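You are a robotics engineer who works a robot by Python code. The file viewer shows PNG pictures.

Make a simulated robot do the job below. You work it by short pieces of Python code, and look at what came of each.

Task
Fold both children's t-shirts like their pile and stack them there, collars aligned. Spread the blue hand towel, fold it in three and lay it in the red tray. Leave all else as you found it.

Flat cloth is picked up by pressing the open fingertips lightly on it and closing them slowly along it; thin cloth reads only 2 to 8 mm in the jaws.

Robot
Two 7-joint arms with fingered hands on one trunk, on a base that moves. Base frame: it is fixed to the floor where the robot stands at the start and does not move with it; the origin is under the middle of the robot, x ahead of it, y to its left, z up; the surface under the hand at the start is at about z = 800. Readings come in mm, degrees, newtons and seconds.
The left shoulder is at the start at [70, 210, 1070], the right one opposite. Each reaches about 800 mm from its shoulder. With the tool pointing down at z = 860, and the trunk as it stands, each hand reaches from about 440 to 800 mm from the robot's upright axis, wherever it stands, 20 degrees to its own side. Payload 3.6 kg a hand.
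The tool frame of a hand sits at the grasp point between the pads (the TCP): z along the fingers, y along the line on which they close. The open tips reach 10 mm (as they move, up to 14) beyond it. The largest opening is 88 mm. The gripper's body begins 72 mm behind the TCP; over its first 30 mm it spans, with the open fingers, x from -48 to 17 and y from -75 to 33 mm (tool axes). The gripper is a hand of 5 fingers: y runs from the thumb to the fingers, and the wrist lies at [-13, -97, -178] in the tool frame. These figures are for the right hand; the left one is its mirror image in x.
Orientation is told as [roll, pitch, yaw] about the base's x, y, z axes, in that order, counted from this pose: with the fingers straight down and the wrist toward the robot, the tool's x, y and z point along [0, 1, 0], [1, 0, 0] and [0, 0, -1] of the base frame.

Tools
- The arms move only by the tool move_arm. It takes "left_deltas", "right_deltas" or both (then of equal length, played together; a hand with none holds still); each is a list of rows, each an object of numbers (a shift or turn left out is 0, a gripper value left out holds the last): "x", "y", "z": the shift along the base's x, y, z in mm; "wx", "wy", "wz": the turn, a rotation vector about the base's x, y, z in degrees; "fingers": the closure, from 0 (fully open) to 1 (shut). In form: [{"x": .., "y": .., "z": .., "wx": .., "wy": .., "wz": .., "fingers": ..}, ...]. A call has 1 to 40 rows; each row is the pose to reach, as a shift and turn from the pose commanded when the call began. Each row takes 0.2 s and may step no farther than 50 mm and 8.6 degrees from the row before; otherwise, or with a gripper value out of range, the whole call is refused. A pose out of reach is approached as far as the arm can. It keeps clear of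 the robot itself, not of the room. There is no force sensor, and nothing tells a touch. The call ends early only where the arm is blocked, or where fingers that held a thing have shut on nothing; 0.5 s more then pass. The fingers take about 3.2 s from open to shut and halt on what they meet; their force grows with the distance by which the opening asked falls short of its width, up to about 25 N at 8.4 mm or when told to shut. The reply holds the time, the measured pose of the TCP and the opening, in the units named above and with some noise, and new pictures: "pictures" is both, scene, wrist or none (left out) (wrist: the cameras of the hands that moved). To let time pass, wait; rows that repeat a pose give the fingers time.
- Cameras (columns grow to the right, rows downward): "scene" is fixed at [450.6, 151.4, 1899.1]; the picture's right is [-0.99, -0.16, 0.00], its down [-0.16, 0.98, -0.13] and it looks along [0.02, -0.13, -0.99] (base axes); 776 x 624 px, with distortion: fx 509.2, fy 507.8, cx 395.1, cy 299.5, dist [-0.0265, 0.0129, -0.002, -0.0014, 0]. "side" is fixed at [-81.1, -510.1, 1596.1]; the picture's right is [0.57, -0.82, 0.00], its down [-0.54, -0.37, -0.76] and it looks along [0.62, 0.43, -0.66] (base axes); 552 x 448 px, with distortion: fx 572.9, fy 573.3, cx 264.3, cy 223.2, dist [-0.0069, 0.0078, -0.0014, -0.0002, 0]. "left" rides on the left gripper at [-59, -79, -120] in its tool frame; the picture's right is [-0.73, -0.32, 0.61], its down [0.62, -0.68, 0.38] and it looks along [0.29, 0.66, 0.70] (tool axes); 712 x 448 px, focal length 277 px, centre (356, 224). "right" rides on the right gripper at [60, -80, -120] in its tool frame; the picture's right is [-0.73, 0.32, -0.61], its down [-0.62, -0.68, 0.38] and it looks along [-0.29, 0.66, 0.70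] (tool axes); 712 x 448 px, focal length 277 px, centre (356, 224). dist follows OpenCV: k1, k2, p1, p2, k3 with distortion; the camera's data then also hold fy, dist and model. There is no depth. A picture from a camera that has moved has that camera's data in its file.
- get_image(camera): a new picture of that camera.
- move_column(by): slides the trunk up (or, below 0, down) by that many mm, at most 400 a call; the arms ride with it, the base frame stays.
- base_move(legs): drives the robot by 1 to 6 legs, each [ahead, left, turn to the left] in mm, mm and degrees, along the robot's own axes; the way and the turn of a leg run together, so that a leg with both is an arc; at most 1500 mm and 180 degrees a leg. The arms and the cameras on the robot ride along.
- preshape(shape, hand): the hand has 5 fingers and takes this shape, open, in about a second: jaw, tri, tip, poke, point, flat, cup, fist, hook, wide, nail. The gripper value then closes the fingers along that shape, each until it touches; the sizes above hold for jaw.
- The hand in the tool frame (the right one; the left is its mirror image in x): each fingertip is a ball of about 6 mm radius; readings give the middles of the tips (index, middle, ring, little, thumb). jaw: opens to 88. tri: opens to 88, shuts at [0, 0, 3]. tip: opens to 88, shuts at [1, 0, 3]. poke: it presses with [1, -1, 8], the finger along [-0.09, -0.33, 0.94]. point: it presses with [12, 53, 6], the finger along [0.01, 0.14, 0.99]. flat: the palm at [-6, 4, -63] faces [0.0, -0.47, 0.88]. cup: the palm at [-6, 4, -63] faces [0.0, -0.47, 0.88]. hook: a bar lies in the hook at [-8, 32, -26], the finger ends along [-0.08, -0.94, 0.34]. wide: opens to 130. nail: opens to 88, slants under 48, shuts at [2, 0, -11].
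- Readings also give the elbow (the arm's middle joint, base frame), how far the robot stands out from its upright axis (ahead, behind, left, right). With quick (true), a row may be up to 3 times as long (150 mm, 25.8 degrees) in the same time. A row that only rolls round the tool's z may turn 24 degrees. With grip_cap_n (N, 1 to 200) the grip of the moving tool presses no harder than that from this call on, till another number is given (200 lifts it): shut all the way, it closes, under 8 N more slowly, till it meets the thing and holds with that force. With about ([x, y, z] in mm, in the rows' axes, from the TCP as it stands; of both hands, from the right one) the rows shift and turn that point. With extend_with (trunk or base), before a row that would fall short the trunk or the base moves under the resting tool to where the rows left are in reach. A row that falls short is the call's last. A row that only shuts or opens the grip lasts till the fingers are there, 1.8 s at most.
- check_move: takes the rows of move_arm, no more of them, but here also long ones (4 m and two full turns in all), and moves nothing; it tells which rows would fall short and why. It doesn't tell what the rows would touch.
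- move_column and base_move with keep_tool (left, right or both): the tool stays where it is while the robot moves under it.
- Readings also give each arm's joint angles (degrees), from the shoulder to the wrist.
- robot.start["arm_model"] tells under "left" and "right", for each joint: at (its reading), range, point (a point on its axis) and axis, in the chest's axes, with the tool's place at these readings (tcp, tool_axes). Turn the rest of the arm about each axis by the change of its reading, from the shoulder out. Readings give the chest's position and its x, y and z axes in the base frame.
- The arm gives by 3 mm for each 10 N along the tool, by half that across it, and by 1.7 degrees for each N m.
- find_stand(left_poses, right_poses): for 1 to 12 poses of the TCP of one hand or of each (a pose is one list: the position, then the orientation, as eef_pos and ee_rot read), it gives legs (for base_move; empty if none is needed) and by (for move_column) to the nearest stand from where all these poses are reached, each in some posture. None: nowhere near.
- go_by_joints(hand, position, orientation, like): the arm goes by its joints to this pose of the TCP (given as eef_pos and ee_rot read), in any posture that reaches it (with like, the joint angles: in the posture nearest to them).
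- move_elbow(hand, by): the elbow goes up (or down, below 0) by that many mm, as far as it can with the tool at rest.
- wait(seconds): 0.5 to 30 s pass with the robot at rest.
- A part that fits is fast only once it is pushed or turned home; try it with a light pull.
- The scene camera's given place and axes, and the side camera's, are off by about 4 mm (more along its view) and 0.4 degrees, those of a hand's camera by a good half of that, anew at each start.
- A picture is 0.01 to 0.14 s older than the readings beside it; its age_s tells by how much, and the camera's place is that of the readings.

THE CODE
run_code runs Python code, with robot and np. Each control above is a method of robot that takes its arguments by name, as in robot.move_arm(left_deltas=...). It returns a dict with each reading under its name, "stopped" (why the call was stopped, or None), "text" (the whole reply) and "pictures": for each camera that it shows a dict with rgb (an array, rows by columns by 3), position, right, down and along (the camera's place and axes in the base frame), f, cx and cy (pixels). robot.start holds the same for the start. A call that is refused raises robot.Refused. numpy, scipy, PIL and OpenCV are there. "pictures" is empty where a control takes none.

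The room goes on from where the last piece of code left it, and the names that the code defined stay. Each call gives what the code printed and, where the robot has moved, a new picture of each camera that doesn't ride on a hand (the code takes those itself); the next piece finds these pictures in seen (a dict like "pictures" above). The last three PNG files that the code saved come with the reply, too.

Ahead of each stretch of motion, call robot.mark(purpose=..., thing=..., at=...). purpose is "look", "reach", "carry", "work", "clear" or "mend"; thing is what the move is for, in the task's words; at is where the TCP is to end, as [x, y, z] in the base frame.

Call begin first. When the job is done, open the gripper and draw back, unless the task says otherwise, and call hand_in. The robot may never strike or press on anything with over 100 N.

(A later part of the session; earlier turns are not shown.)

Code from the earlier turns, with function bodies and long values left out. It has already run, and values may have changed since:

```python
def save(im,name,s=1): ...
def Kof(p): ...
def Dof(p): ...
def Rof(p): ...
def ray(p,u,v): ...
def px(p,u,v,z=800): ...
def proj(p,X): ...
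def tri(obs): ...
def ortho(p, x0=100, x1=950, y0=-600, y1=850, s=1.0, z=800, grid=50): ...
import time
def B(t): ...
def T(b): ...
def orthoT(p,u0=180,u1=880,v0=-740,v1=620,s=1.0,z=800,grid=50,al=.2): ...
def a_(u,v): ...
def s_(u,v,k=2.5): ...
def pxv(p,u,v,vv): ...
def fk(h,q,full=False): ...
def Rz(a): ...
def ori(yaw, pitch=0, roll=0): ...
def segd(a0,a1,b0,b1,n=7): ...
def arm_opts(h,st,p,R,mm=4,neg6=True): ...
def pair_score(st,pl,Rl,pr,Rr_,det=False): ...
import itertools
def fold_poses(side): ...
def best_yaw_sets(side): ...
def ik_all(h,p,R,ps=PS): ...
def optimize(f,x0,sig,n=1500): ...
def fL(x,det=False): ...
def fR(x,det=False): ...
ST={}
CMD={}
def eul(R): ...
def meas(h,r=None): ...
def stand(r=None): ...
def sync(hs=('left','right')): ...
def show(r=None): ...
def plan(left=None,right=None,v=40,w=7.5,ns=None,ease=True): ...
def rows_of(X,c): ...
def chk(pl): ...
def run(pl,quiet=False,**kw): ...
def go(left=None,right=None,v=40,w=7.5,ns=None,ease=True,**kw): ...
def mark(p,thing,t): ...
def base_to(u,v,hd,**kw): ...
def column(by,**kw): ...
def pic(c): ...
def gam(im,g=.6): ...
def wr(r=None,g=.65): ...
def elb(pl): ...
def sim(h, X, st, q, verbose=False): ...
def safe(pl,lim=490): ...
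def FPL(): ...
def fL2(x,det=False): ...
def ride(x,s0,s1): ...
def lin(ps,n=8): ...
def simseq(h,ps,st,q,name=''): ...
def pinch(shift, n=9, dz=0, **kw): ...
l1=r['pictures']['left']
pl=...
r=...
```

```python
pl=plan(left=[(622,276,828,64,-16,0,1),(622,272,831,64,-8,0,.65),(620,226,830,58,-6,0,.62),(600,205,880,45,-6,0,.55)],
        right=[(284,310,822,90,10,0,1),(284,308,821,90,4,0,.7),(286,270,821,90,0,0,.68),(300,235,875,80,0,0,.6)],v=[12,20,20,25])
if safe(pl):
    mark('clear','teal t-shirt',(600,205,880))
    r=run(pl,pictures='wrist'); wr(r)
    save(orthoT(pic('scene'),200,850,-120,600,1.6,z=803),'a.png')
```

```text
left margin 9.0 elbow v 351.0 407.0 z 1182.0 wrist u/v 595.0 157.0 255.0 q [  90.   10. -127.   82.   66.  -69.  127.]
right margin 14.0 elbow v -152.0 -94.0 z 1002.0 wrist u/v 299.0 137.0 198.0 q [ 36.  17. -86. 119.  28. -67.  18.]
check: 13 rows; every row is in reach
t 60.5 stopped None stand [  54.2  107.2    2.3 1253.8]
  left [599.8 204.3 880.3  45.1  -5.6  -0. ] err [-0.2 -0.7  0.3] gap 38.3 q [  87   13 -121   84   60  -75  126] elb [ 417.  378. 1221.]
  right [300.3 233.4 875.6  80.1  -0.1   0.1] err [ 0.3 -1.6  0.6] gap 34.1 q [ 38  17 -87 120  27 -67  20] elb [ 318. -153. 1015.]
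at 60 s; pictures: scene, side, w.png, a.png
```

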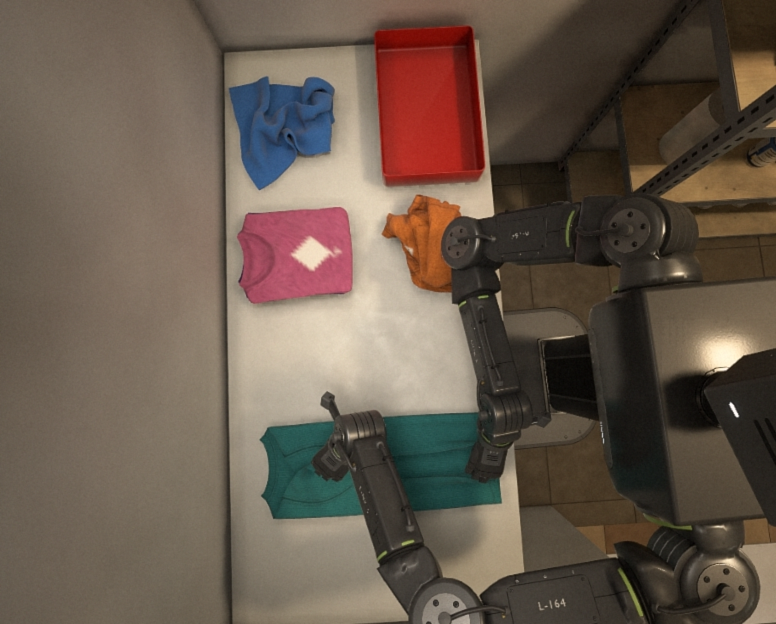

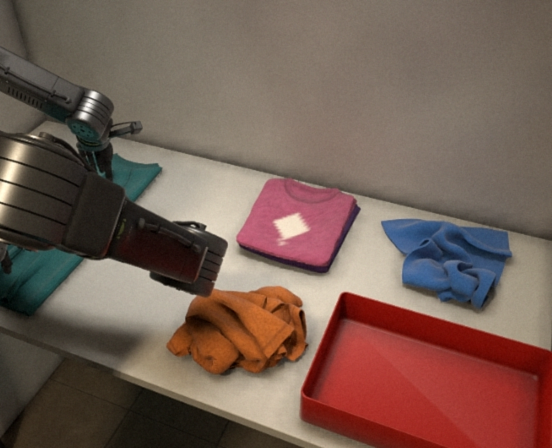

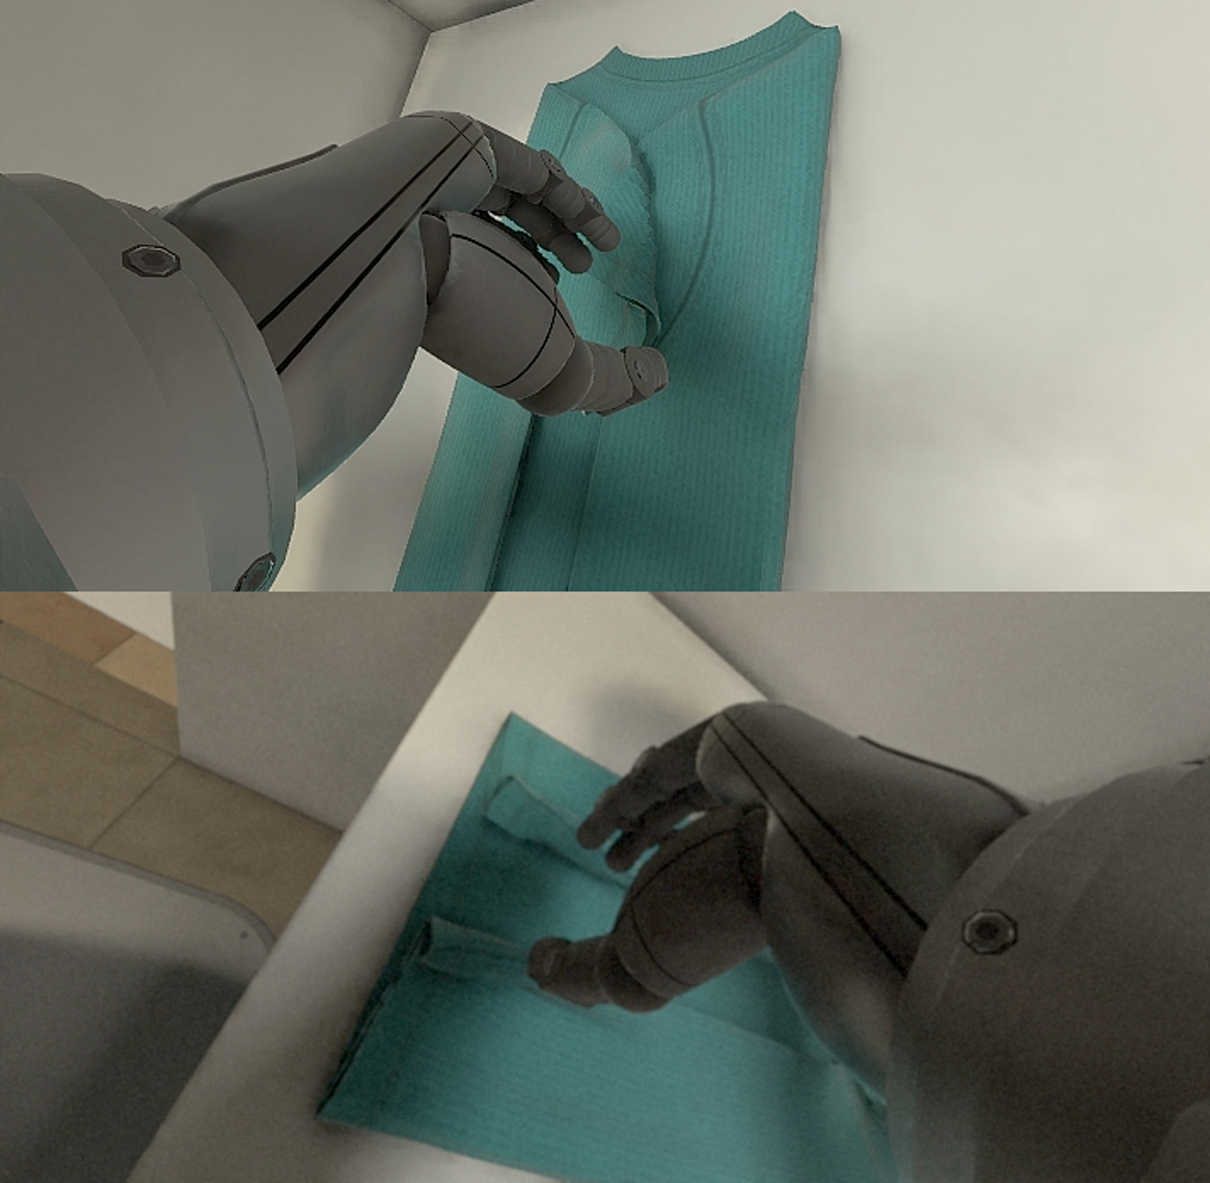

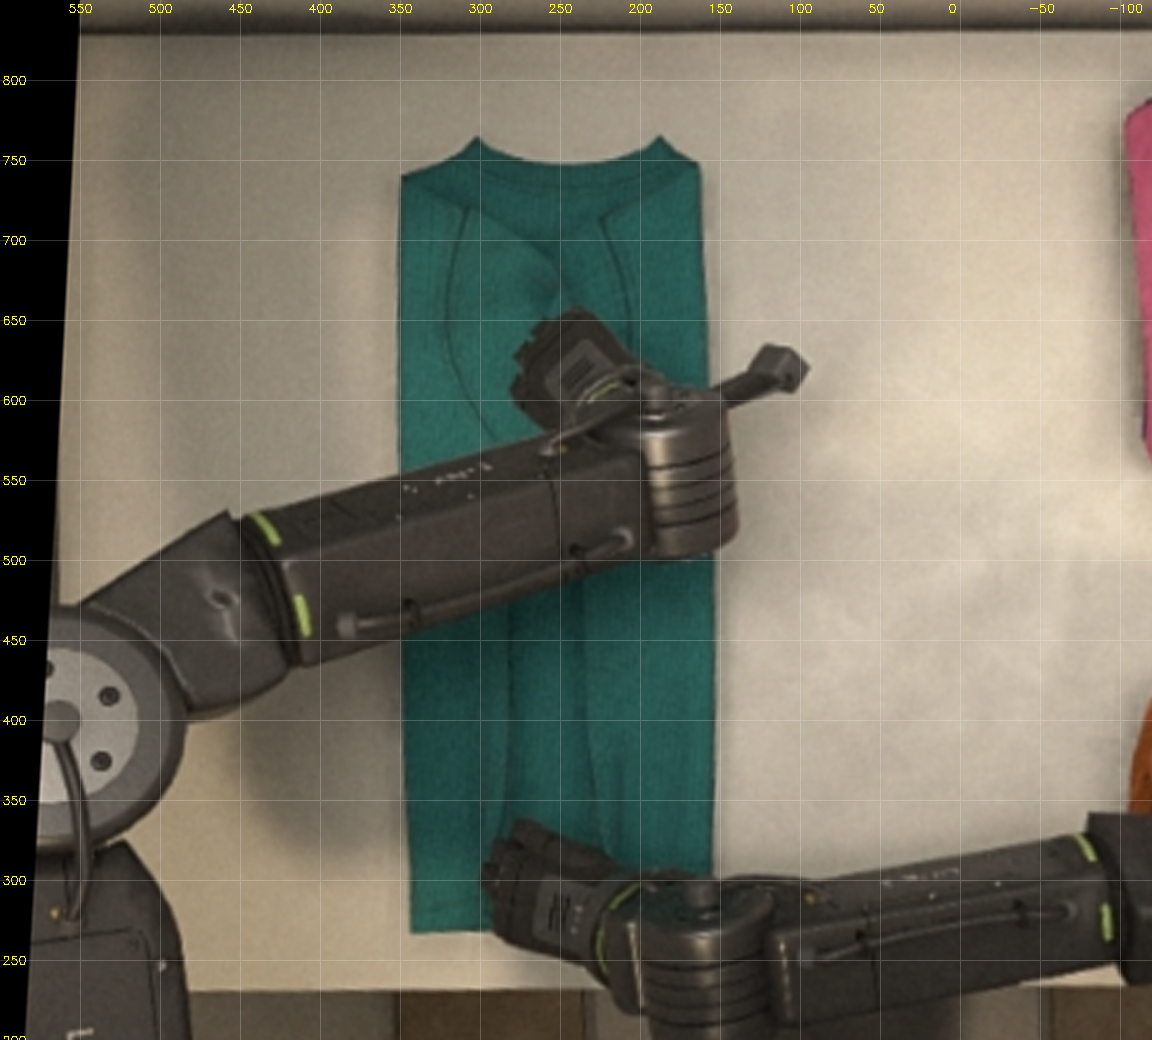

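```python
def camp(h,x): return np.array(x[:3])+ori(*x[3:6])@np.array([-59 if h=='left' else 60,-80,-120])
def HF(yl,yr,pe):
    l=[(297,320,812,yl,0,0),(380,321,940,yl,0,0),(510,323,990,yl,pe*.3,0),(640,325,920,yl,pe*.6,0),(695,326,835,yl,pe*.6,0),(745,326,838,yl,pe,0)]
    r=[(297,180,812,yr,0,0),(380,181,940,yr,0,0),(510,183,990,yr,pe*.3,0),(640,185,920,yr,pe*.6,0),(695,186,835,yr,pe*.6,0),(745,186,838,yr,pe,0)]
    return l,r
def fH(x,det=False):
    st=x[:4]
    if st[0]>60 or st[3]>1400: return -999
    l,r=HF(*x[4:7])
    sc=min(pair_score(st,a[:3],ori(*a[3:6]),b[:3],ori(*b[3:6]),det) for a,b in zip(l,r))
    cd=np.linalg.norm(camp('left',l[0])-camp('right',r[0]))
    return min(sc,18)-.1*max(0,75-cd)-.08*(abs(x[4])+abs(x[5]))-.08*abs(x[6])
for x0 in ([40,120,2,1255,-20,20,10],[20,200,0,1255,-20,20,10],[0,100,15,1255,-10,30,10]):
    x,f=optimize(fH,x0,[30,40,8,40,8,8,8],900); print(x.round(),round(f,1)); fH(x,True)
```

```text
[-123.  118.    9. 1386.  -32.    0.   -0.] -101.6
 L [  1.  -0.  -1.  77.  30. -52. -54.] [ -54.  342. 1080.] psi -180.0 -180.0 174.0 | R [ 11.   4. -54.  72. -24. -60.  73.] [  52.  -65. 1088.] psi 66.0 162.0 162.0 d 105.0
 L [ 17.  15. -21.  86.  35. -63. -25.] [  15.  423. 1109.] psi -180.0 156.0 174.0 | R [  79.    8. -128.   86.   36.  -62.  119.] [ 274.  -54. 1308.] psi 48.0 66.0 168.0 d 111.0
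 L [ 47.   9. -30.  48.  45. -56. -31.] [ 144.  407. 1197.] psi -180.0 150.0 174.0 | R [  80.    6. -121.   60.   53.  -49.   91.] [ 275.  -38. 1320.] psi -180.0 66.0 174.0 d 111.0
[  22.  213.  -17. 1256.  -32.    0.    0.] -101.6
 L [-41. 143.   2. 131.   6. -26. 127.] [ 377.  517. 1423.] psi 30.0 30.0 120.0 | R [ 123.  -18. -141.   98.   67.  -33.  117.] [ 298.   26. 1395.] psi 24.0 24.0 90.0 d 111.0
 L [ 103.  -17.  138.   95.  -52.  -52. -117.] [ 411.  240. 1299.] psi -48.0 -48.0 150.0 | R [  86.  -16. -125.   48.   73.  -41.   67.] [ 330.   13. 1220.] psi 54.0 60.0 150.0 d 76.0
[ -39.  143.   -3. 1236.   -1.   31.    0.] -101.6
 L [-30.   2.  -3. 132.  -3. -66.   5.] [-89. 363. 956.] psi -180.0 -180.0 174.0 | R [  79.    7. -132.  115.   15.  -63.  109.] [ 315. -100. 1159.] psi 54.0 72.0 156.0 d 111.0
 L [-60. 138.  25. 137.  26. -56. 122.] [ 265.  535. 1331.] psi 48.0 48.0 90.0 | R [ 117.   -2. -140.  117.   34.  -38.  122.] [ 302.  -50. 1356.] psi 36.0 36.0 108.0 d 111.0
 L [-57. 143.  33. 112.  53. -40.  96.] [ 271.  514. 1352.] psi 48.0 48.0 102.0 | R [ 117.   -0. -139.   91.   75.  -22.   74.] [ 304.  -63. 1354.] psi 36.0 36.0 126.0 d 111.0
 L [ 50.  25. -42.  69.  29. -66.  29.] [ 275.  454. 1070.] psi -180.0 132.0 174.0 | R [  86.  -12. -134.   28.  129.  -31.   -1.] [ 315.    2. 1193.] psi 42.0 48.0 174.0 d 111.0
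at 60 s; pictures: none, as the robot has not moved
```

```python
res=[]
for st in itertools.product((-20,20,55),(100,140,180,220),(-10,0,10,20),(1130,1190,1250,1310)):
    for yl,yr in ((-20,20),(-30,10),(-10,30)):
        for pe in (0,20,35):
            l,r=HF(yl,yr,pe); l[2]=(510,323,950,yl,pe*.3,0); r[2]=(510,183,950,yr,pe*.3,0); l[1]=(400,321,915,yl,0,0); r[1]=(400,181,915,yr,0,0)
            sc=[]
            for a,b in zip(l,r):
                sc.append(round(float(pair_score(st,a[:3],ori(*a[3:6]),b[:3],ori(*b[3:6])))))
                if sc[-1]<0 and len(sc)>1 and sc[0]<0: break
            res.append((min(sc),sum(s>5 for s in sc),sc,st,yl,yr,pe))
res.sort(reverse=True)
for r in res[:12]: print(r)
res.sort(key=lambda r:-r[1])
for r in res[:12]: print(r)
```

```text
(-4, 1, [-4, 6, -4], (-20, 220, -10, 1310), -20, 20, 0)
(-8, 3, [4, -8, -1, 22, 27, 9], (20, 100, 10, 1190), -20, 20, 35)
(-9, 1, [-8, 6, -9], (20, 180, 0, 1310), -10, 30, 0)
(-9, 0, [-5, -9], (-20, 220, 20, 1250), -20, 20, 35)
(-9, 0, [-5, -9], (-20, 220, 20, 1250), -20, 20, 20)
(-9, 0, [-5, -9], (-20, 220, 20, 1250), -20, 20, 0)
(-10, 0, [-10, -6], (-20, 220, 20, 1250), -10, 30, 35)
(-10, 0, [-10, -6], (-20, 220, 20, 1250), -10, 30, 20)
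(-10, 0, [-10, -6], (-20, 220, 20, 1250), -10, 30, 0)
(-11, 0, [-11, 5, -3], (20, 180, 10, 1310), -10, 30, 0)
(-11, 0, [-11, -7], (-20, 100, 20, 1130), -20, 20, 35)
(-11, 0, [-11, -7], (-20, 100, 20, 1130), -20, 20, 20)
(-99, 4, [22, 6, 13, 18, -99, -99], (-20, 180, -10, 1310), -10, 30, 35)
(-99, 4, [22, 6, 8, 12, -99, -99], (-20, 180, -10, 1310), -10, 30, 20)
(-99, 4, [21, 9, 16, 12, -99, -99], (-20, 140, -10, 1310), -10, 30, 35)
(-99, 4, [19, 7, 15, 26, -99, -99], (-20, 140, 0, 1310), -10, 30, 35)
(-99, 4, [19, 7, 11, 23, -99, -99], (-20, 140, 0, 1310), -10, 30, 20)
(-99, 4, [17, 11, 17, 22, -99, -99], (-20, 100, 0, 1310), -10, 30, 35)
(-99, 4, [17, 11, 13, 18, -99, -99], (-20, 100, 0, 1310), -10, 30, 20)
(-99, 4, [17, 9, 15, 23, -99, -99], (20, 140, -10, 1310), -10, 30, 35)
(-99, 4, [17, 9, 10, 19, -99, -99], (20, 140, -10, 1310), -10, 30, 20)
(-99, 4, [17, 7, 17, 25, -99, -99], (-20, 140, 10, 1310), -10, 30, 35)
(-99, 4, [17, 7, 13, 25, -99, -99], (-20, 140, 10, 1310), -10, 30, 20)
(-99, 4, [17, 7, 13, 20, -99, -99], (-20, 180, -10, 1310), -20, 20, 35)
at 60 s; pictures: none, as the robot has not moved
```

```python
def armdist(El,Wl,Pl,Er,Wr,Pr):
    return min((segd(El,Wl,Er,Wr)-105).min(),(segd(El,Wl,Wr,Pr)-95).min(),(segd(Wl,Pl,Er,Wr)-95).min())
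def trunkd(st,E,W):
    Rb=Rz(st[2]); o=np.array([st[0],st[1],st[3]]); E=(E-o)@Rb; W=(W-o)@Rb
    t=np.linspace(0,1,6)[:,None]; A=E[:,None,:]*(1-t)+W[:,None,:]*t
    return (np.linalg.norm(np.maximum(np.abs(A-[0,0,-150])-[125,150,450],0),axis=2)-55).min()
def ev(st,Lp,Rp,ql,qr,n=4):
    XL,XR=lin([p[:6] for p in Lp],n),lin([p[:6] for p in Rp],n)
    a=sim('left',XL,st,ql)
    if a is None: return None
    b=sim('right',XR,st,qr)
    if b is None: return None
    d=dict(ml=a[0].min(),mr=b[0].min(),wall=min(500-a[1][:,1].max(),b[1][:,1].min()+635),arm=armdist(a[1],a[3],XL[:,:3],b[1],b[3],XR[:,:3]),trunk=min(trunkd(st,a[1],a[3]),trunkd(st,b[1],b[3])),low=min(a[1][:,2].min(),b[1][:,2].min())-890)
    sc=min(d['ml'],d['mr'],d['wall']/3,d['arm']/3+3,d['trunk']/2+3,d['low']/3)
    return sc,{k:int(v) for k,v in d.items()},a[2],b[2]
s0=stand(); ql0=ST['r']['left_joint angles']; qr0=ST['r']['right_joint angles']
res=[];t0=time.time()
for st in itertools.product((-70,-30,10),(20,60,100),(0,10,20),(1254,1310,1360)):
    for yl,yr in ((-20,20),(-10,30),(0,35)):
        l,r=HF(yl,yr,0)
        la=ride(CMD['left'],s0,st); ra=ride(CMD['right'],s0,st)
        if la[1]>420: continue
        e=ev(st,[la,(330,320,860,yl,0,0),l[0],(370,321,925,yl,0,0),(500,323,985,yl,0,0)],[ra,(320,180,860,yr,0,0),r[0],(370,181,925,yr,0,0),(500,183,985,yr,0,0)],ql0,qr0)
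        if e: res.append((round(float(e[0]),1),st,yl,yr,e[1],e[2].round(),e[3].round()))
res.sort(key=lambda r:-r[0]); print(time.time()-t0)
for r in res[:12]: print(r)
```

```text
7.296446800231934
(8.1, (-70, 20, 20, 1360), 0, 35, {'ml': 8, 'mr': 11, 'wall': 24, 'arm': 78, 'trunk': 62, 'low': 201}, array([  89.,   17., -131.,   68.,   67.,  -23.,   58.]), array([ 43.,  17., -54.,  81.,  23., -65.,  35.]))
(6.3, (-70, 20, 20, 1360), -10, 30, {'ml': 8, 'mr': 8, 'wall': 18, 'arm': 86, 'trunk': 51, 'low': 192}, array([  88.,   18., -131.,   65.,   86.,  -18.,   31.]), array([ 40.,  14., -50.,  81.,  17., -68.,  37.]))
(3.9, (-70, 20, 20, 1310), 0, 35, {'ml': 8, 'mr': 4, 'wall': 11, 'arm': 78, 'trunk': 62, 'low': 159}, array([  93.,   22., -125.,   74.,   69.,  -29.,   53.]), array([ 46.,  18., -53.,  86.,  26., -72.,  35.]))
(3.4, (-70, 20, 10, 1360), 0, 35, {'ml': 8, 'mr': 13, 'wall': 10, 'arm': 68, 'trunk': 24, 'low': 183}, array([  89.,   35., -127.,   80.,   52.,  -28.,   69.]), array([ 41.,  -1., -46.,  68.,  16., -64.,  20.]))
(2.9, (-30, 20, 20, 1360), 0, 35, {'ml': 8, 'mr': 6, 'wall': 8, 'arm': 78, 'trunk': 19, 'low': 177}, array([  92.,   23., -133.,   81.,   50.,  -25.,   75.]), array([ 30.,  11., -41.,  90.,  12., -73.,  27.]))
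(1.8, (-70, 20, 10, 1360), -10, 30, {'ml': 1, 'mr': 11, 'wall': 11, 'arm': 76, 'trunk': 22, 'low': 183}, array([  97.,   28., -145.,   78.,   58.,  -11.,   68.]), array([ 41.,  -2., -47.,  68.,  12., -65.,  26.]))
(1.7, (-70, 60, 20, 1360), 0, 35, {'ml': 8, 'mr': 12, 'wall': 4, 'arm': 78, 'trunk': 60, 'low': 200}, array([  87.,   15., -126.,   70.,   60.,  -29.,   64.]), array([ 39.,  23., -51.,  87.,  24., -66.,  32.]))
(1.2, (-70, 20, 0, 1360), -20, 20, {'ml': 1, 'mr': 6, 'wall': 6, 'arm': 73, 'trunk': 9, 'low': 194}, array([  98.,   47., -143.,   85.,   67.,   -9.,   44.]), array([ 47., -16., -53.,  51.,   7., -61.,  36.]))
(1.2, (-70, 20, 20, 1310), -10, 30, {'ml': 8, 'mr': 1, 'wall': 5, 'arm': 86, 'trunk': 62, 'low': 159}, array([  93.,   23., -125.,   71.,   84.,  -25.,   30.]), array([ 47.,  18., -54.,  86.,  23., -74.,  41.]))
(1.0, (-30, 20, 20, 1360), -10, 30, {'ml': 8, 'mr': 3, 'wall': 2, 'arm': 86, 'trunk': 16, 'low': 177}, array([  94.,   21., -138.,   79.,   60.,  -15.,   61.]), array([ 31.,  10., -42.,  90.,   8., -74.,  33.]))
(0.8, (-70, 20, 0, 1360), -10, 30, {'ml': 3, 'mr': 9, 'wall': 2, 'arm': 66, 'trunk': 10, 'low': 192}, array([  99.,   47., -144.,   88.,   43.,  -17.,   76.]), array([ 49., -13., -57.,  52.,  18., -57.,  26.]))
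(0.7, (-70, 20, 20, 1360), -20, 20, {'ml': 0, 'mr': 2, 'wall': 18, 'arm': 93, 'trunk': 22, 'low': 179}, array([  82.,   21., -118.,   61.,  101.,  -23.,   -3.]), array([ 35.,   7., -41.,  80.,   5., -74.,  40.]))
at 60 s; pictures: none, as the robot has not moved
```

```python
res=[];t0=time.time()
for st in itertools.product((-190,-150,-110,-70),(20,70,120),(0,10,20,30),(1254,1310)):
    for yl,yr in ((-20,20),(-10,25),(0,35)):
        l,r=HF(yl,yr,0)
        la=ride(CMD['left'],s0,st); ra=ride(CMD['right'],s0,st)
        if la[1]>460: continue
        e=ev(st,[la,(320,320,860,yl,0,0),l[0],(345,321,900,yl,0,0),(440,323,985,yl,0,0)],[ra,(310,180,860,yr,0,0),r[0],(345,181,900,yr,0,0),(440,183,985,yr,0,0)],ql0,qr0)
        if e: res.append((round(float(e[0]),1),st,yl,yr,e[1],e[2].round(),e[3].round()))
res.sort(key=lambda r:-r[0]); print(time.time()-t0)
for r in res[:16]: print(r)
```

```text
13.01955509185791
(8.1, (-190, 20, 10, 1254), 0, 35, {'ml': 8, 'mr': 12, 'wall': 32, 'arm': 67, 'trunk': 62, 'low': 122}, array([  99.,   30., -125.,   71.,   82.,  -33.,   43.]), array([ 62.,   1., -55.,  59.,  35., -66.,  22.]))
(8.1, (-190, 20, 10, 1310), -10, 25, {'ml': 8, 'mr': 13, 'wall': 49, 'arm': 74, 'trunk': 62, 'low': 177}, array([  91.,   29., -124.,   63.,   94.,  -25.,   20.]), array([ 58.,  -1., -58.,  54.,  26., -62.,  34.]))
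(8.1, (-190, 20, 10, 1310), 0, 35, {'ml': 8, 'mr': 13, 'wall': 47, 'arm': 67, 'trunk': 62, 'low': 177}, array([  91.,   28., -124.,   66.,   77.,  -29.,   45.]), array([ 59.,  -0., -57.,  53.,  34., -59.,  21.]))
(8.1, (-190, 20, 20, 1254), 0, 35, {'ml': 8, 'mr': 9, 'wall': 51, 'arm': 77, 'trunk': 62, 'low': 122}, array([  92.,   14., -116.,   55.,   90.,  -36.,   28.]), array([ 59.,  18., -55.,  75.,  37., -70.,  30.]))
(8.1, (-190, 20, 20, 1310), 0, 35, {'ml': 8, 'mr': 13, 'wall': 67, 'arm': 76, 'trunk': 62, 'low': 169}, array([  85.,   11., -117.,   48.,   89.,  -32.,   26.]), array([ 52.,  15., -51.,  70.,  31., -65.,  26.]))
(8.1, (-190, 20, 30, 1254), 0, 35, {'ml': 8, 'mr': 8, 'wall': 75, 'arm': 86, 'trunk': 62, 'low': 122}, array([  84.,   -8., -104.,   26.,   97.,  -42.,    5.]), array([ 55.,  34., -53.,  87.,  39., -72.,  37.]))
(8.1, (-190, 70, 20, 1254), 0, 35, {'ml': 8, 'mr': 11, 'wall': 25, 'arm': 77, 'trunk': 62, 'low': 122}, array([  93.,   10., -116.,   58.,   83.,  -38.,   39.]), array([ 58.,  28., -58.,  83.,  42., -69.,  31.]))
(8.1, (-190, 70, 20, 1310), -10, 25, {'ml': 8, 'mr': 9, 'wall': 35, 'arm': 84, 'trunk': 62, 'low': 163}, array([  86.,    8., -117.,   49.,   95.,  -30.,   16.]), array([ 47.,  21., -48.,  80.,  25., -71.,  36.]))
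(8.1, (-190, 70, 20, 1310), 0, 35, {'ml': 8, 'mr': 13, 'wall': 40, 'arm': 76, 'trunk': 62, 'low': 174}, array([  86.,    8., -117.,   52.,   81.,  -33.,   38.]), array([ 50.,  24., -53.,  79.,  35., -65.,  27.]))
(8.1, (-190, 70, 30, 1254), 0, 35, {'ml': 8, 'mr': 11, 'wall': 25, 'arm': 86, 'trunk': 62, 'low': 122}, array([  86.,  -10., -110.,   33.,   94.,  -41.,   18.]), array([ 54.,  44., -54.,  94.,  43., -69.,  37.]))
(8.1, (-150, 20, 10, 1310), 0, 35, {'ml': 8, 'mr': 13, 'wall': 28, 'arm': 67, 'trunk': 62, 'low': 171}, array([  95.,   35., -127.,   80.,   64.,  -30.,   59.]), array([ 54.,   4., -59.,  68.,  30., -65.,  28.]))
(8.1, (-150, 20, 20, 1310), 0, 35, {'ml': 8, 'mr': 10, 'wall': 45, 'arm': 77, 'trunk': 62, 'low': 164}, array([  92.,   18., -124.,   67.,   76.,  -29.,   46.]), array([ 48.,  17., -52.,  81.,  27., -70.,  32.]))
(8.1, (-150, 70, 30, 1310), 0, 35, {'ml': 8, 'mr': 11, 'wall': 25, 'arm': 85, 'trunk': 62, 'low': 178}, array([  86.,   -1., -118.,   52.,   81.,  -33.,   38.]), array([ 40.,  41., -48., 100.,  33., -69.,  39.]))
(8.0, (-190, 20, 10, 1254), -10, 25, {'ml': 8, 'mr': 7, 'wall': 35, 'arm': 75, 'trunk': 62, 'low': 122}, array([  95.,   33., -118.,   68.,   91.,  -33.,   21.]), array([ 62.,  -0., -56.,  60.,  28., -70.,  34.]))
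(7.7, (-150, 20, 10, 1310), -10, 25, {'ml': 8, 'mr': 10, 'wall': 22, 'arm': 75, 'trunk': 62, 'low': 172}, array([  94.,   36., -126.,   78.,   77.,  -24.,   37.]), array([ 54.,   3., -60.,  68.,  23., -69.,  40.]))
(7.5, (-150, 20, 30, 1310), 0, 35, {'ml': 8, 'mr': 7, 'wall': 66, 'arm': 85, 'trunk': 62, 'low': 159}, array([  86.,    2., -118.,   49.,   89.,  -32.,   26.]), array([ 39.,  29., -42.,  93.,  26., -74.,  34.]))
at 60 s; pictures: none, as the robot has not moved
```

```python
res=[];t0=time.time()
for st in itertools.product((-190,-160),(40,80,120,160),(-5,0,5,10,15),(1254,1290)):
    for yl,yr in ((-20,20),(-10,25)):
        l,r=HF(yl,yr,0)
        la=ride(CMD['left'],s0,st); ra=ride(CMD['right'],s0,st)
        e=ev(st,[la,(320,320,860,yl,0,0),l[0],(335,321,875,yl,0,0),(420,323,930,yl,10,0)],[ra,(310,180,860,yr,0,0),r[0],(335,181,875,yr,0,0),(420,183,930,yr,10,0)],ql0,qr0)
        if not e: continue
        du=50-st[0]; st2=(50,st[1],st[2],st[3]-85)
        e2=ev(st2,[(420+du,323,845,yl,10,0),(692,326,835,yl,15,0),(745,326,838,yl,28,0)],[(420+du,183,845,yr,10,0),(692,186,835,yr,15,0),(745,186,838,yr,28,0)],e[2],e[3])
        if e2: res.append((round(float(min(e[0],e2[0])),1),st,yl,yr,e[1],e2[1],e2[2].round(),e2[3].round()))
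res.sort(key=lambda r:-r[0]); print(time.time()-t0)
for r in res[:8]: print(r)
```

```text
13.643374919891357
(8.1, (-190, 40, 10, 1290), -10, 25, {'ml': 8, 'mr': 13, 'wall': 24, 'arm': 74, 'trunk': 62, 'low': 158}, {'ml': 21, 'mr': 20, 'wall': 48, 'arm': 134, 'trunk': 137, 'low': 119}, array([ 63.,  25., -89.,  46.,   5.,  -4.,  75.]), array([ 50.,   1., -59.,  46.,  -9., -26.,  58.]))
(8.1, (-190, 40, 15, 1290), -10, 25, {'ml': 8, 'mr': 12, 'wall': 42, 'arm': 79, 'trunk': 62, 'low': 154}, {'ml': 13, 'mr': 22, 'wall': 68, 'arm': 134, 'trunk': 140, 'low': 111}, array([ 66.,  13., -98.,  33.,  23.,   3.,  64.]), array([ 47.,   9., -56.,  55.,  -9., -31.,  58.]))
(7.7, (-190, 40, 15, 1254), -10, 25, {'ml': 8, 'mr': 7, 'wall': 33, 'arm': 79, 'trunk': 62, 'low': 122}, {'ml': 15, 'mr': 17, 'wall': 60, 'arm': 134, 'trunk': 148, 'low': 84}, array([ 70.,  19., -98.,  45.,  32.,  -4.,  55.]), array([ 48.,  11., -55.,  63.,  -4., -36.,  53.]))
(7.4, (-190, 40, 5, 1290), -20, 20, {'ml': 8, 'mr': 12, 'wall': 22, 'arm': 78, 'trunk': 62, 'low': 158}, {'ml': 14, 'mr': 11, 'wall': 43, 'arm': 145, 'trunk': 133, 'low': 130}, array([  76.,   29., -126.,   47.,   75.,   16.,   32.]), array([ 54., -10., -62.,  31., -17., -24.,  69.]))
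(6.9, (-190, 40, 10, 1254), -20, 20, {'ml': 8, 'mr': 6, 'wall': 20, 'arm': 83, 'trunk': 62, 'low': 122}, {'ml': 14, 'mr': 16, 'wall': 46, 'arm': 145, 'trunk': 142, 'low': 93}, array([ 61.,  27., -74.,  46., 116., -14., -49.]), array([ 51.,   3., -59.,  54.,  -9., -37.,  60.]))
(6.2, (-160, 40, 15, 1290), -10, 25, {'ml': 8, 'mr': 9, 'wall': 18, 'arm': 80, 'trunk': 62, 'low': 149}, {'ml': 13, 'mr': 18, 'wall': 40, 'arm': 134, 'trunk': 140, 'low': 101}, array([  68.,   13., -104.,   33.,   54.,    4.,   38.]), array([ 47.,   9., -56.,  55.,  -9., -31.,  58.]))
(6.0, (-190, 40, 10, 1290), -20, 20, {'ml': 6, 'mr': 11, 'wall': 39, 'arm': 83, 'trunk': 62, 'low': 158}, {'ml': 9, 'mr': 20, 'wall': 62, 'arm': 145, 'trunk': 135, 'low': 120}, array([  76.,   18., -132.,   36.,   66.,   19.,   48.]), array([ 50.,  -0., -60.,  45., -15., -31.,  66.]))
(5.9, (-190, 40, 5, 1290), -10, 25, {'ml': 8, 'mr': 13, 'wall': 17, 'arm': 69, 'trunk': 62, 'low': 158}, {'ml': 20, 'mr': 12, 'wall': 39, 'arm': 134, 'trunk': 134, 'low': 129}, array([ 60.,  34., -86.,  55.,  -2.,  -8.,  82.]), array([ 54.,  -9., -62.,  32., -10., -19.,  60.]))
at 60 s; pictures: none, as the robot has not moved
```

```python
mark('reach','teal t-shirt',(295,250,850))
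column(36)
base_to(-190,45,12)
pl=plan(left=[(315,300,885,10,0,0,.55),(295,321,850,-10,1,0,.55)],right=[(190,165,890,55,0,0,.55),(292,180,850,28,1,0,.55)])
if safe(pl):
    r=run(pl,pictures='wrist'); wr(r)
    save(np.hstack([gam(orthoT(r['pictures']['left'],220,420,230,400,3.5,z=806,grid=20)),gam(orthoT(r['pictures']['right'],220,420,110,280,3.5,z=806,grid=20))]),'a.png')
```

```text
t 61.7 stopped None stand [  54.2  107.2    2.3 1290. ]
  left [600.3 205.1 915.3  45.2  -5.6   0. ] err [0. 0. 0.] gap 38.3 q [  87   13 -122   84   61  -74  127] elb [ 417.  377. 1259.]
  right [300.6 233.8 911.   80.1  -0.1   0.2] err [0. 0. 0.] gap 34.1 q [ 38  17 -88 120  28 -67  20] elb [ 320. -152. 1053.]
t 63.7 stopped None stand [-191.7   46.3   11.6 1289.9]
  left [335.4 233.6 913.9  54.8  -6.    0.3] err [0. 0. 0.] gap 38.3 q [  87   13 -121   83   61  -74  126] elb [ 123.  372. 1258.]
  right [ 35.1 212.4 910.5  89.6   0.2   0.2] err [0. 0. 0.] gap 34.1 q [ 38  17 -88 120  27 -66  20] elb [ 115. -168. 1053.]
left margin 13.0 elbow v 367.0 486.0 z 1231.0 wrist u/v 275.0 186.0 351.0 q [  81.   39. -129.   91.   21.  -27.   87.]
right margin 17.0 elbow v -217.0 -156.0 z 1062.0 wrist u/v 210.0 75.0 122.0 q [ 40.  15. -73.  86.  11. -63.  57.]
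check: 11 rows; every row is in reach
t 67.0 stopped None stand [-192.1   46.3   11.7 1290.6]
  left [292.5 320.7 852.1  -9.9   1.2  -0.1] err [-2.5 -0.3  2.1] gap 38.3 q [  79   41 -126   94   20  -29   85] elb [  34.  494. 1228.]
  right [288.2 179.6 851.   28.    1.2  -0.4] err [-3.8 -0.4  1. ] gap 37.8 q [ 34  14 -67  89   7 -66  52] elb [ 107. -155. 1046.]
at 67 s; pictures: scene, side, w.png, a.png
```

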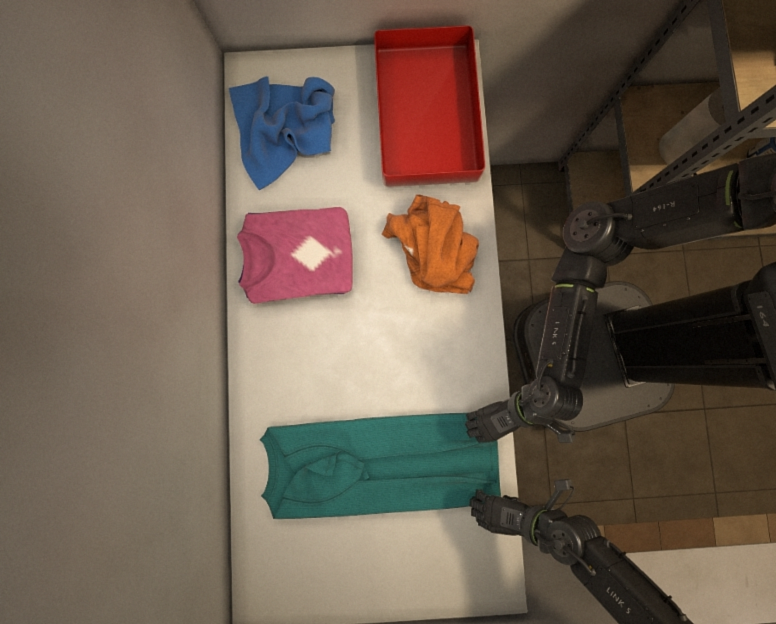

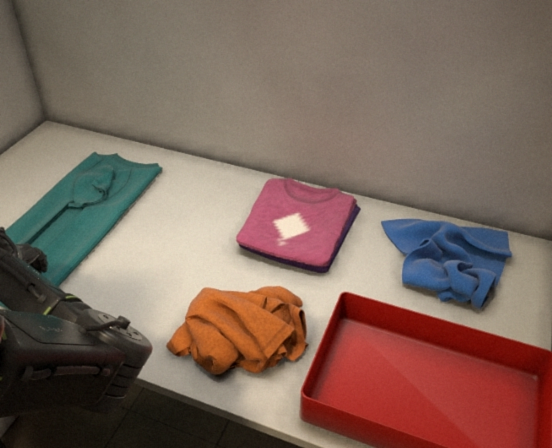

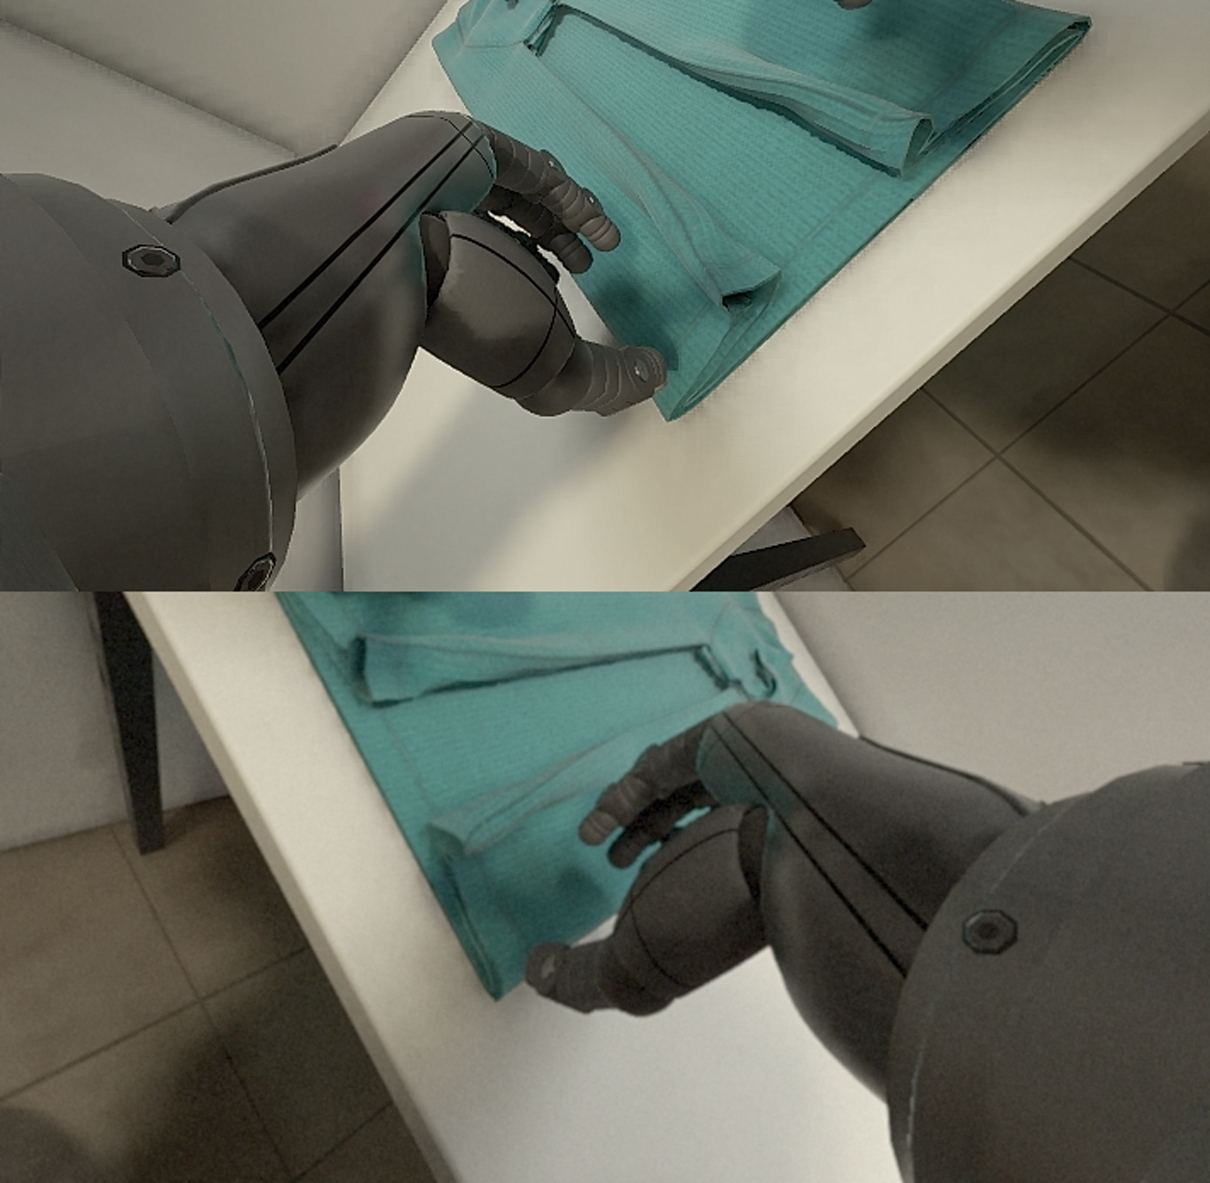

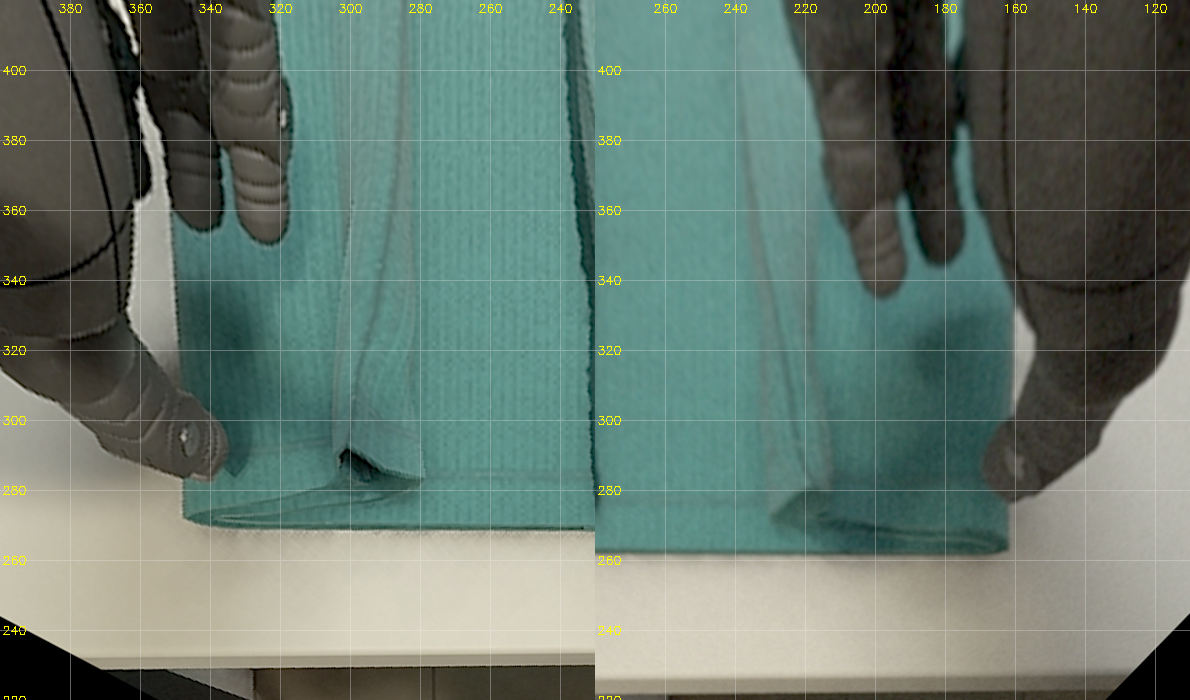

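```python
sync()
pl=plan(left=[(301,324,824,-10,1.5,0,.55),(301,324,810,-10,1.5,0,.55)],right=[(292,186,824,28,1.5,0,.55),(292,186,810,28,1.5,0,.55)],v=[20,8])
if safe(pl,497):
    mark('reach','teal t-shirt',(296,255,810))
    r=run(pl); print(r['left_fingertips'],r['right_fingertips'])
    mark('work','teal t-shirt',(312,255,810))
    r=pinch(dict(left=17,right=17),n=9,grip_cap_n=12); wr(r)
```

```text
left margin 19.0 elbow v 471.0 484.0 z 1200.0 wrist u/v 203.0 352.0 354.0 q [  74.   35. -126.   82.   15.  -23.   91.]
right margin 18.0 elbow v -150.0 -139.0 z 1045.0 wrist u/v 208.0 124.0 127.0 q [ 35.  11. -70.  78.   6. -57.  55.]
check: 5 rows; every row is in reach
t 68.5 stopped None stand [-192.1   46.3   11.6 1290.8]
  left [301.1 322.9 813.2 -10.    1.4  -0.1] err [ 0.1 -1.1  3.2] gap 39.6 q [  72   37 -123   84   17  -24   86] elb [  38.  478. 1196.]
  right [291.9 186.2 813.7  28.    1.3   0.1] err [-0.1  0.2  3.7] gap 39.4 q [ 33  11 -68  79   5 -58  53] elb [  99. -140. 1040.]
[[-4.9, 25.9, 3.1], [9.2, 25.1, 3.3], [23.6, 25.7, 0.3], [36.4, 27.3, -10.4], [1.3, -26.1, 1.6]] [[4.6, 25.6, 4.1], [-9.5, 25.8, 3.2], [-23.9, 26.3, 1.0], [-36.1, 27.0, -9.8], [-0.3, -26.3, 2.0]]
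t 71.5 stopped None stand [-192.1   46.3   11.6 1290.7]
  left [317.6 319.8 812.6 -10.    1.6  -0.2] err [-0.1 -1.2  2.6] gap 8.8 q [  73   34 -123   80   19  -23   85] elb [  49.  467. 1195.]
  right [307.3 194.3 812.6  28.1   1.6   0. ] err [0.2 0.3 2.6] gap 9.9 q [ 35   9 -67  74   6 -56  52] elb [ 104. -127. 1045.]
left [[-3.4, 9.2, 2.9], [8.7, 8.8, 3.0], [22.9, 6.3, -0.8], [36.1, 7.2, -9.7], [-1.9, -5.5, 1.1]]
right [[4.7, 9.2, 3.2], [-10.4, 10.0, 1.6], [-23.1, 7.7, 0.9], [-36.0, 8.1, -9.9], [1.0, -5.3, 0.1]]
at 72 s; pictures: scene, side, w.png
```

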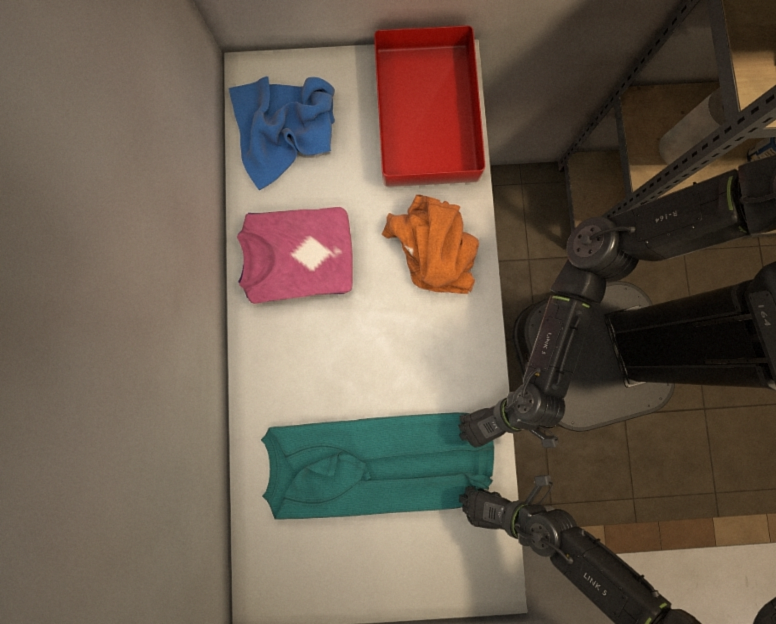

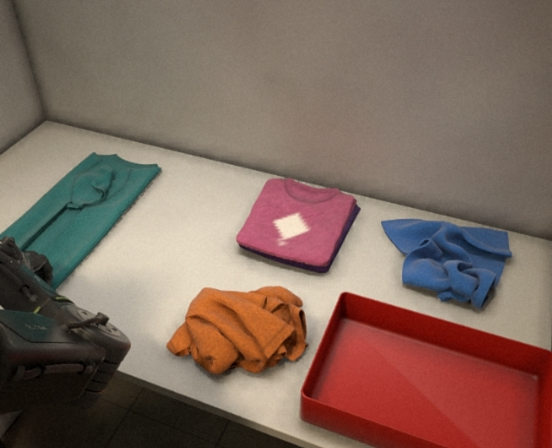

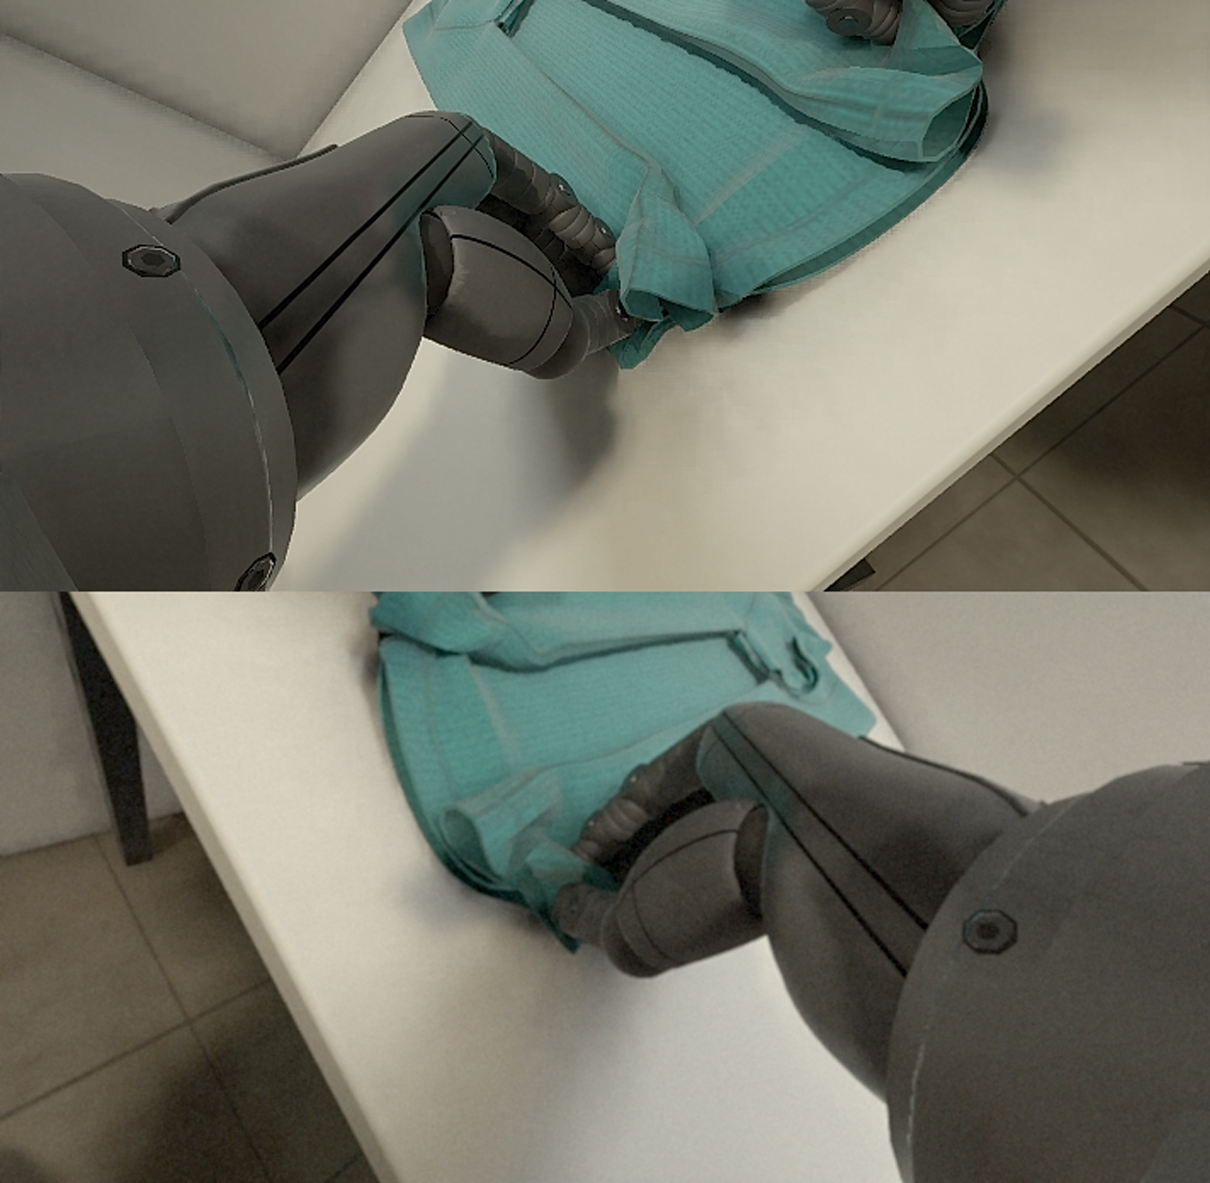

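```python
pl=plan(left=[(338,324,872,-10,3,0,1),(415,326,925,-10,8,0,1)],right=[(332,189,872,27,3,0,1),(412,188,925,26,8,0,1)],v=30)
if safe(pl,497):
    mark('work','teal t-shirt',(690,256,835))
    r=run(pl,pictures='wrist'); wr(r)
```

```text
left margin 20.0 elbow v 450.0 474.0 z 1208.0 wrist u/v 298.0 352.0 359.0 q [  86.   30. -125.   72.   47.  -17.   65.]
right margin 18.0 elbow v -137.0 -122.0 z 1052.0 wrist u/v 309.0 124.0 134.0 q [ 47.   9. -59.  72.  15. -57.  43.]
check: 7 rows; every row is in reach
t 75.3 stopped None stand [-192.1   46.3   11.6 1290.9]
  left [414.5 325.5 924.3 -10.3   8.   -0.1] err [-0.5 -0.5 -0.7] gap 5.5 q [  88   30 -128   75   41  -17   72] elb [  79.  453. 1263.]
  right [412.9 188.3 924.5  25.9   7.8   0.2] err [ 0.9  0.3 -0.5] gap 7.3 q [ 47  10 -61  74  15 -58  45] elb [ 157. -128. 1094.]
at 76 s; pictures: scene, side, w.png
```

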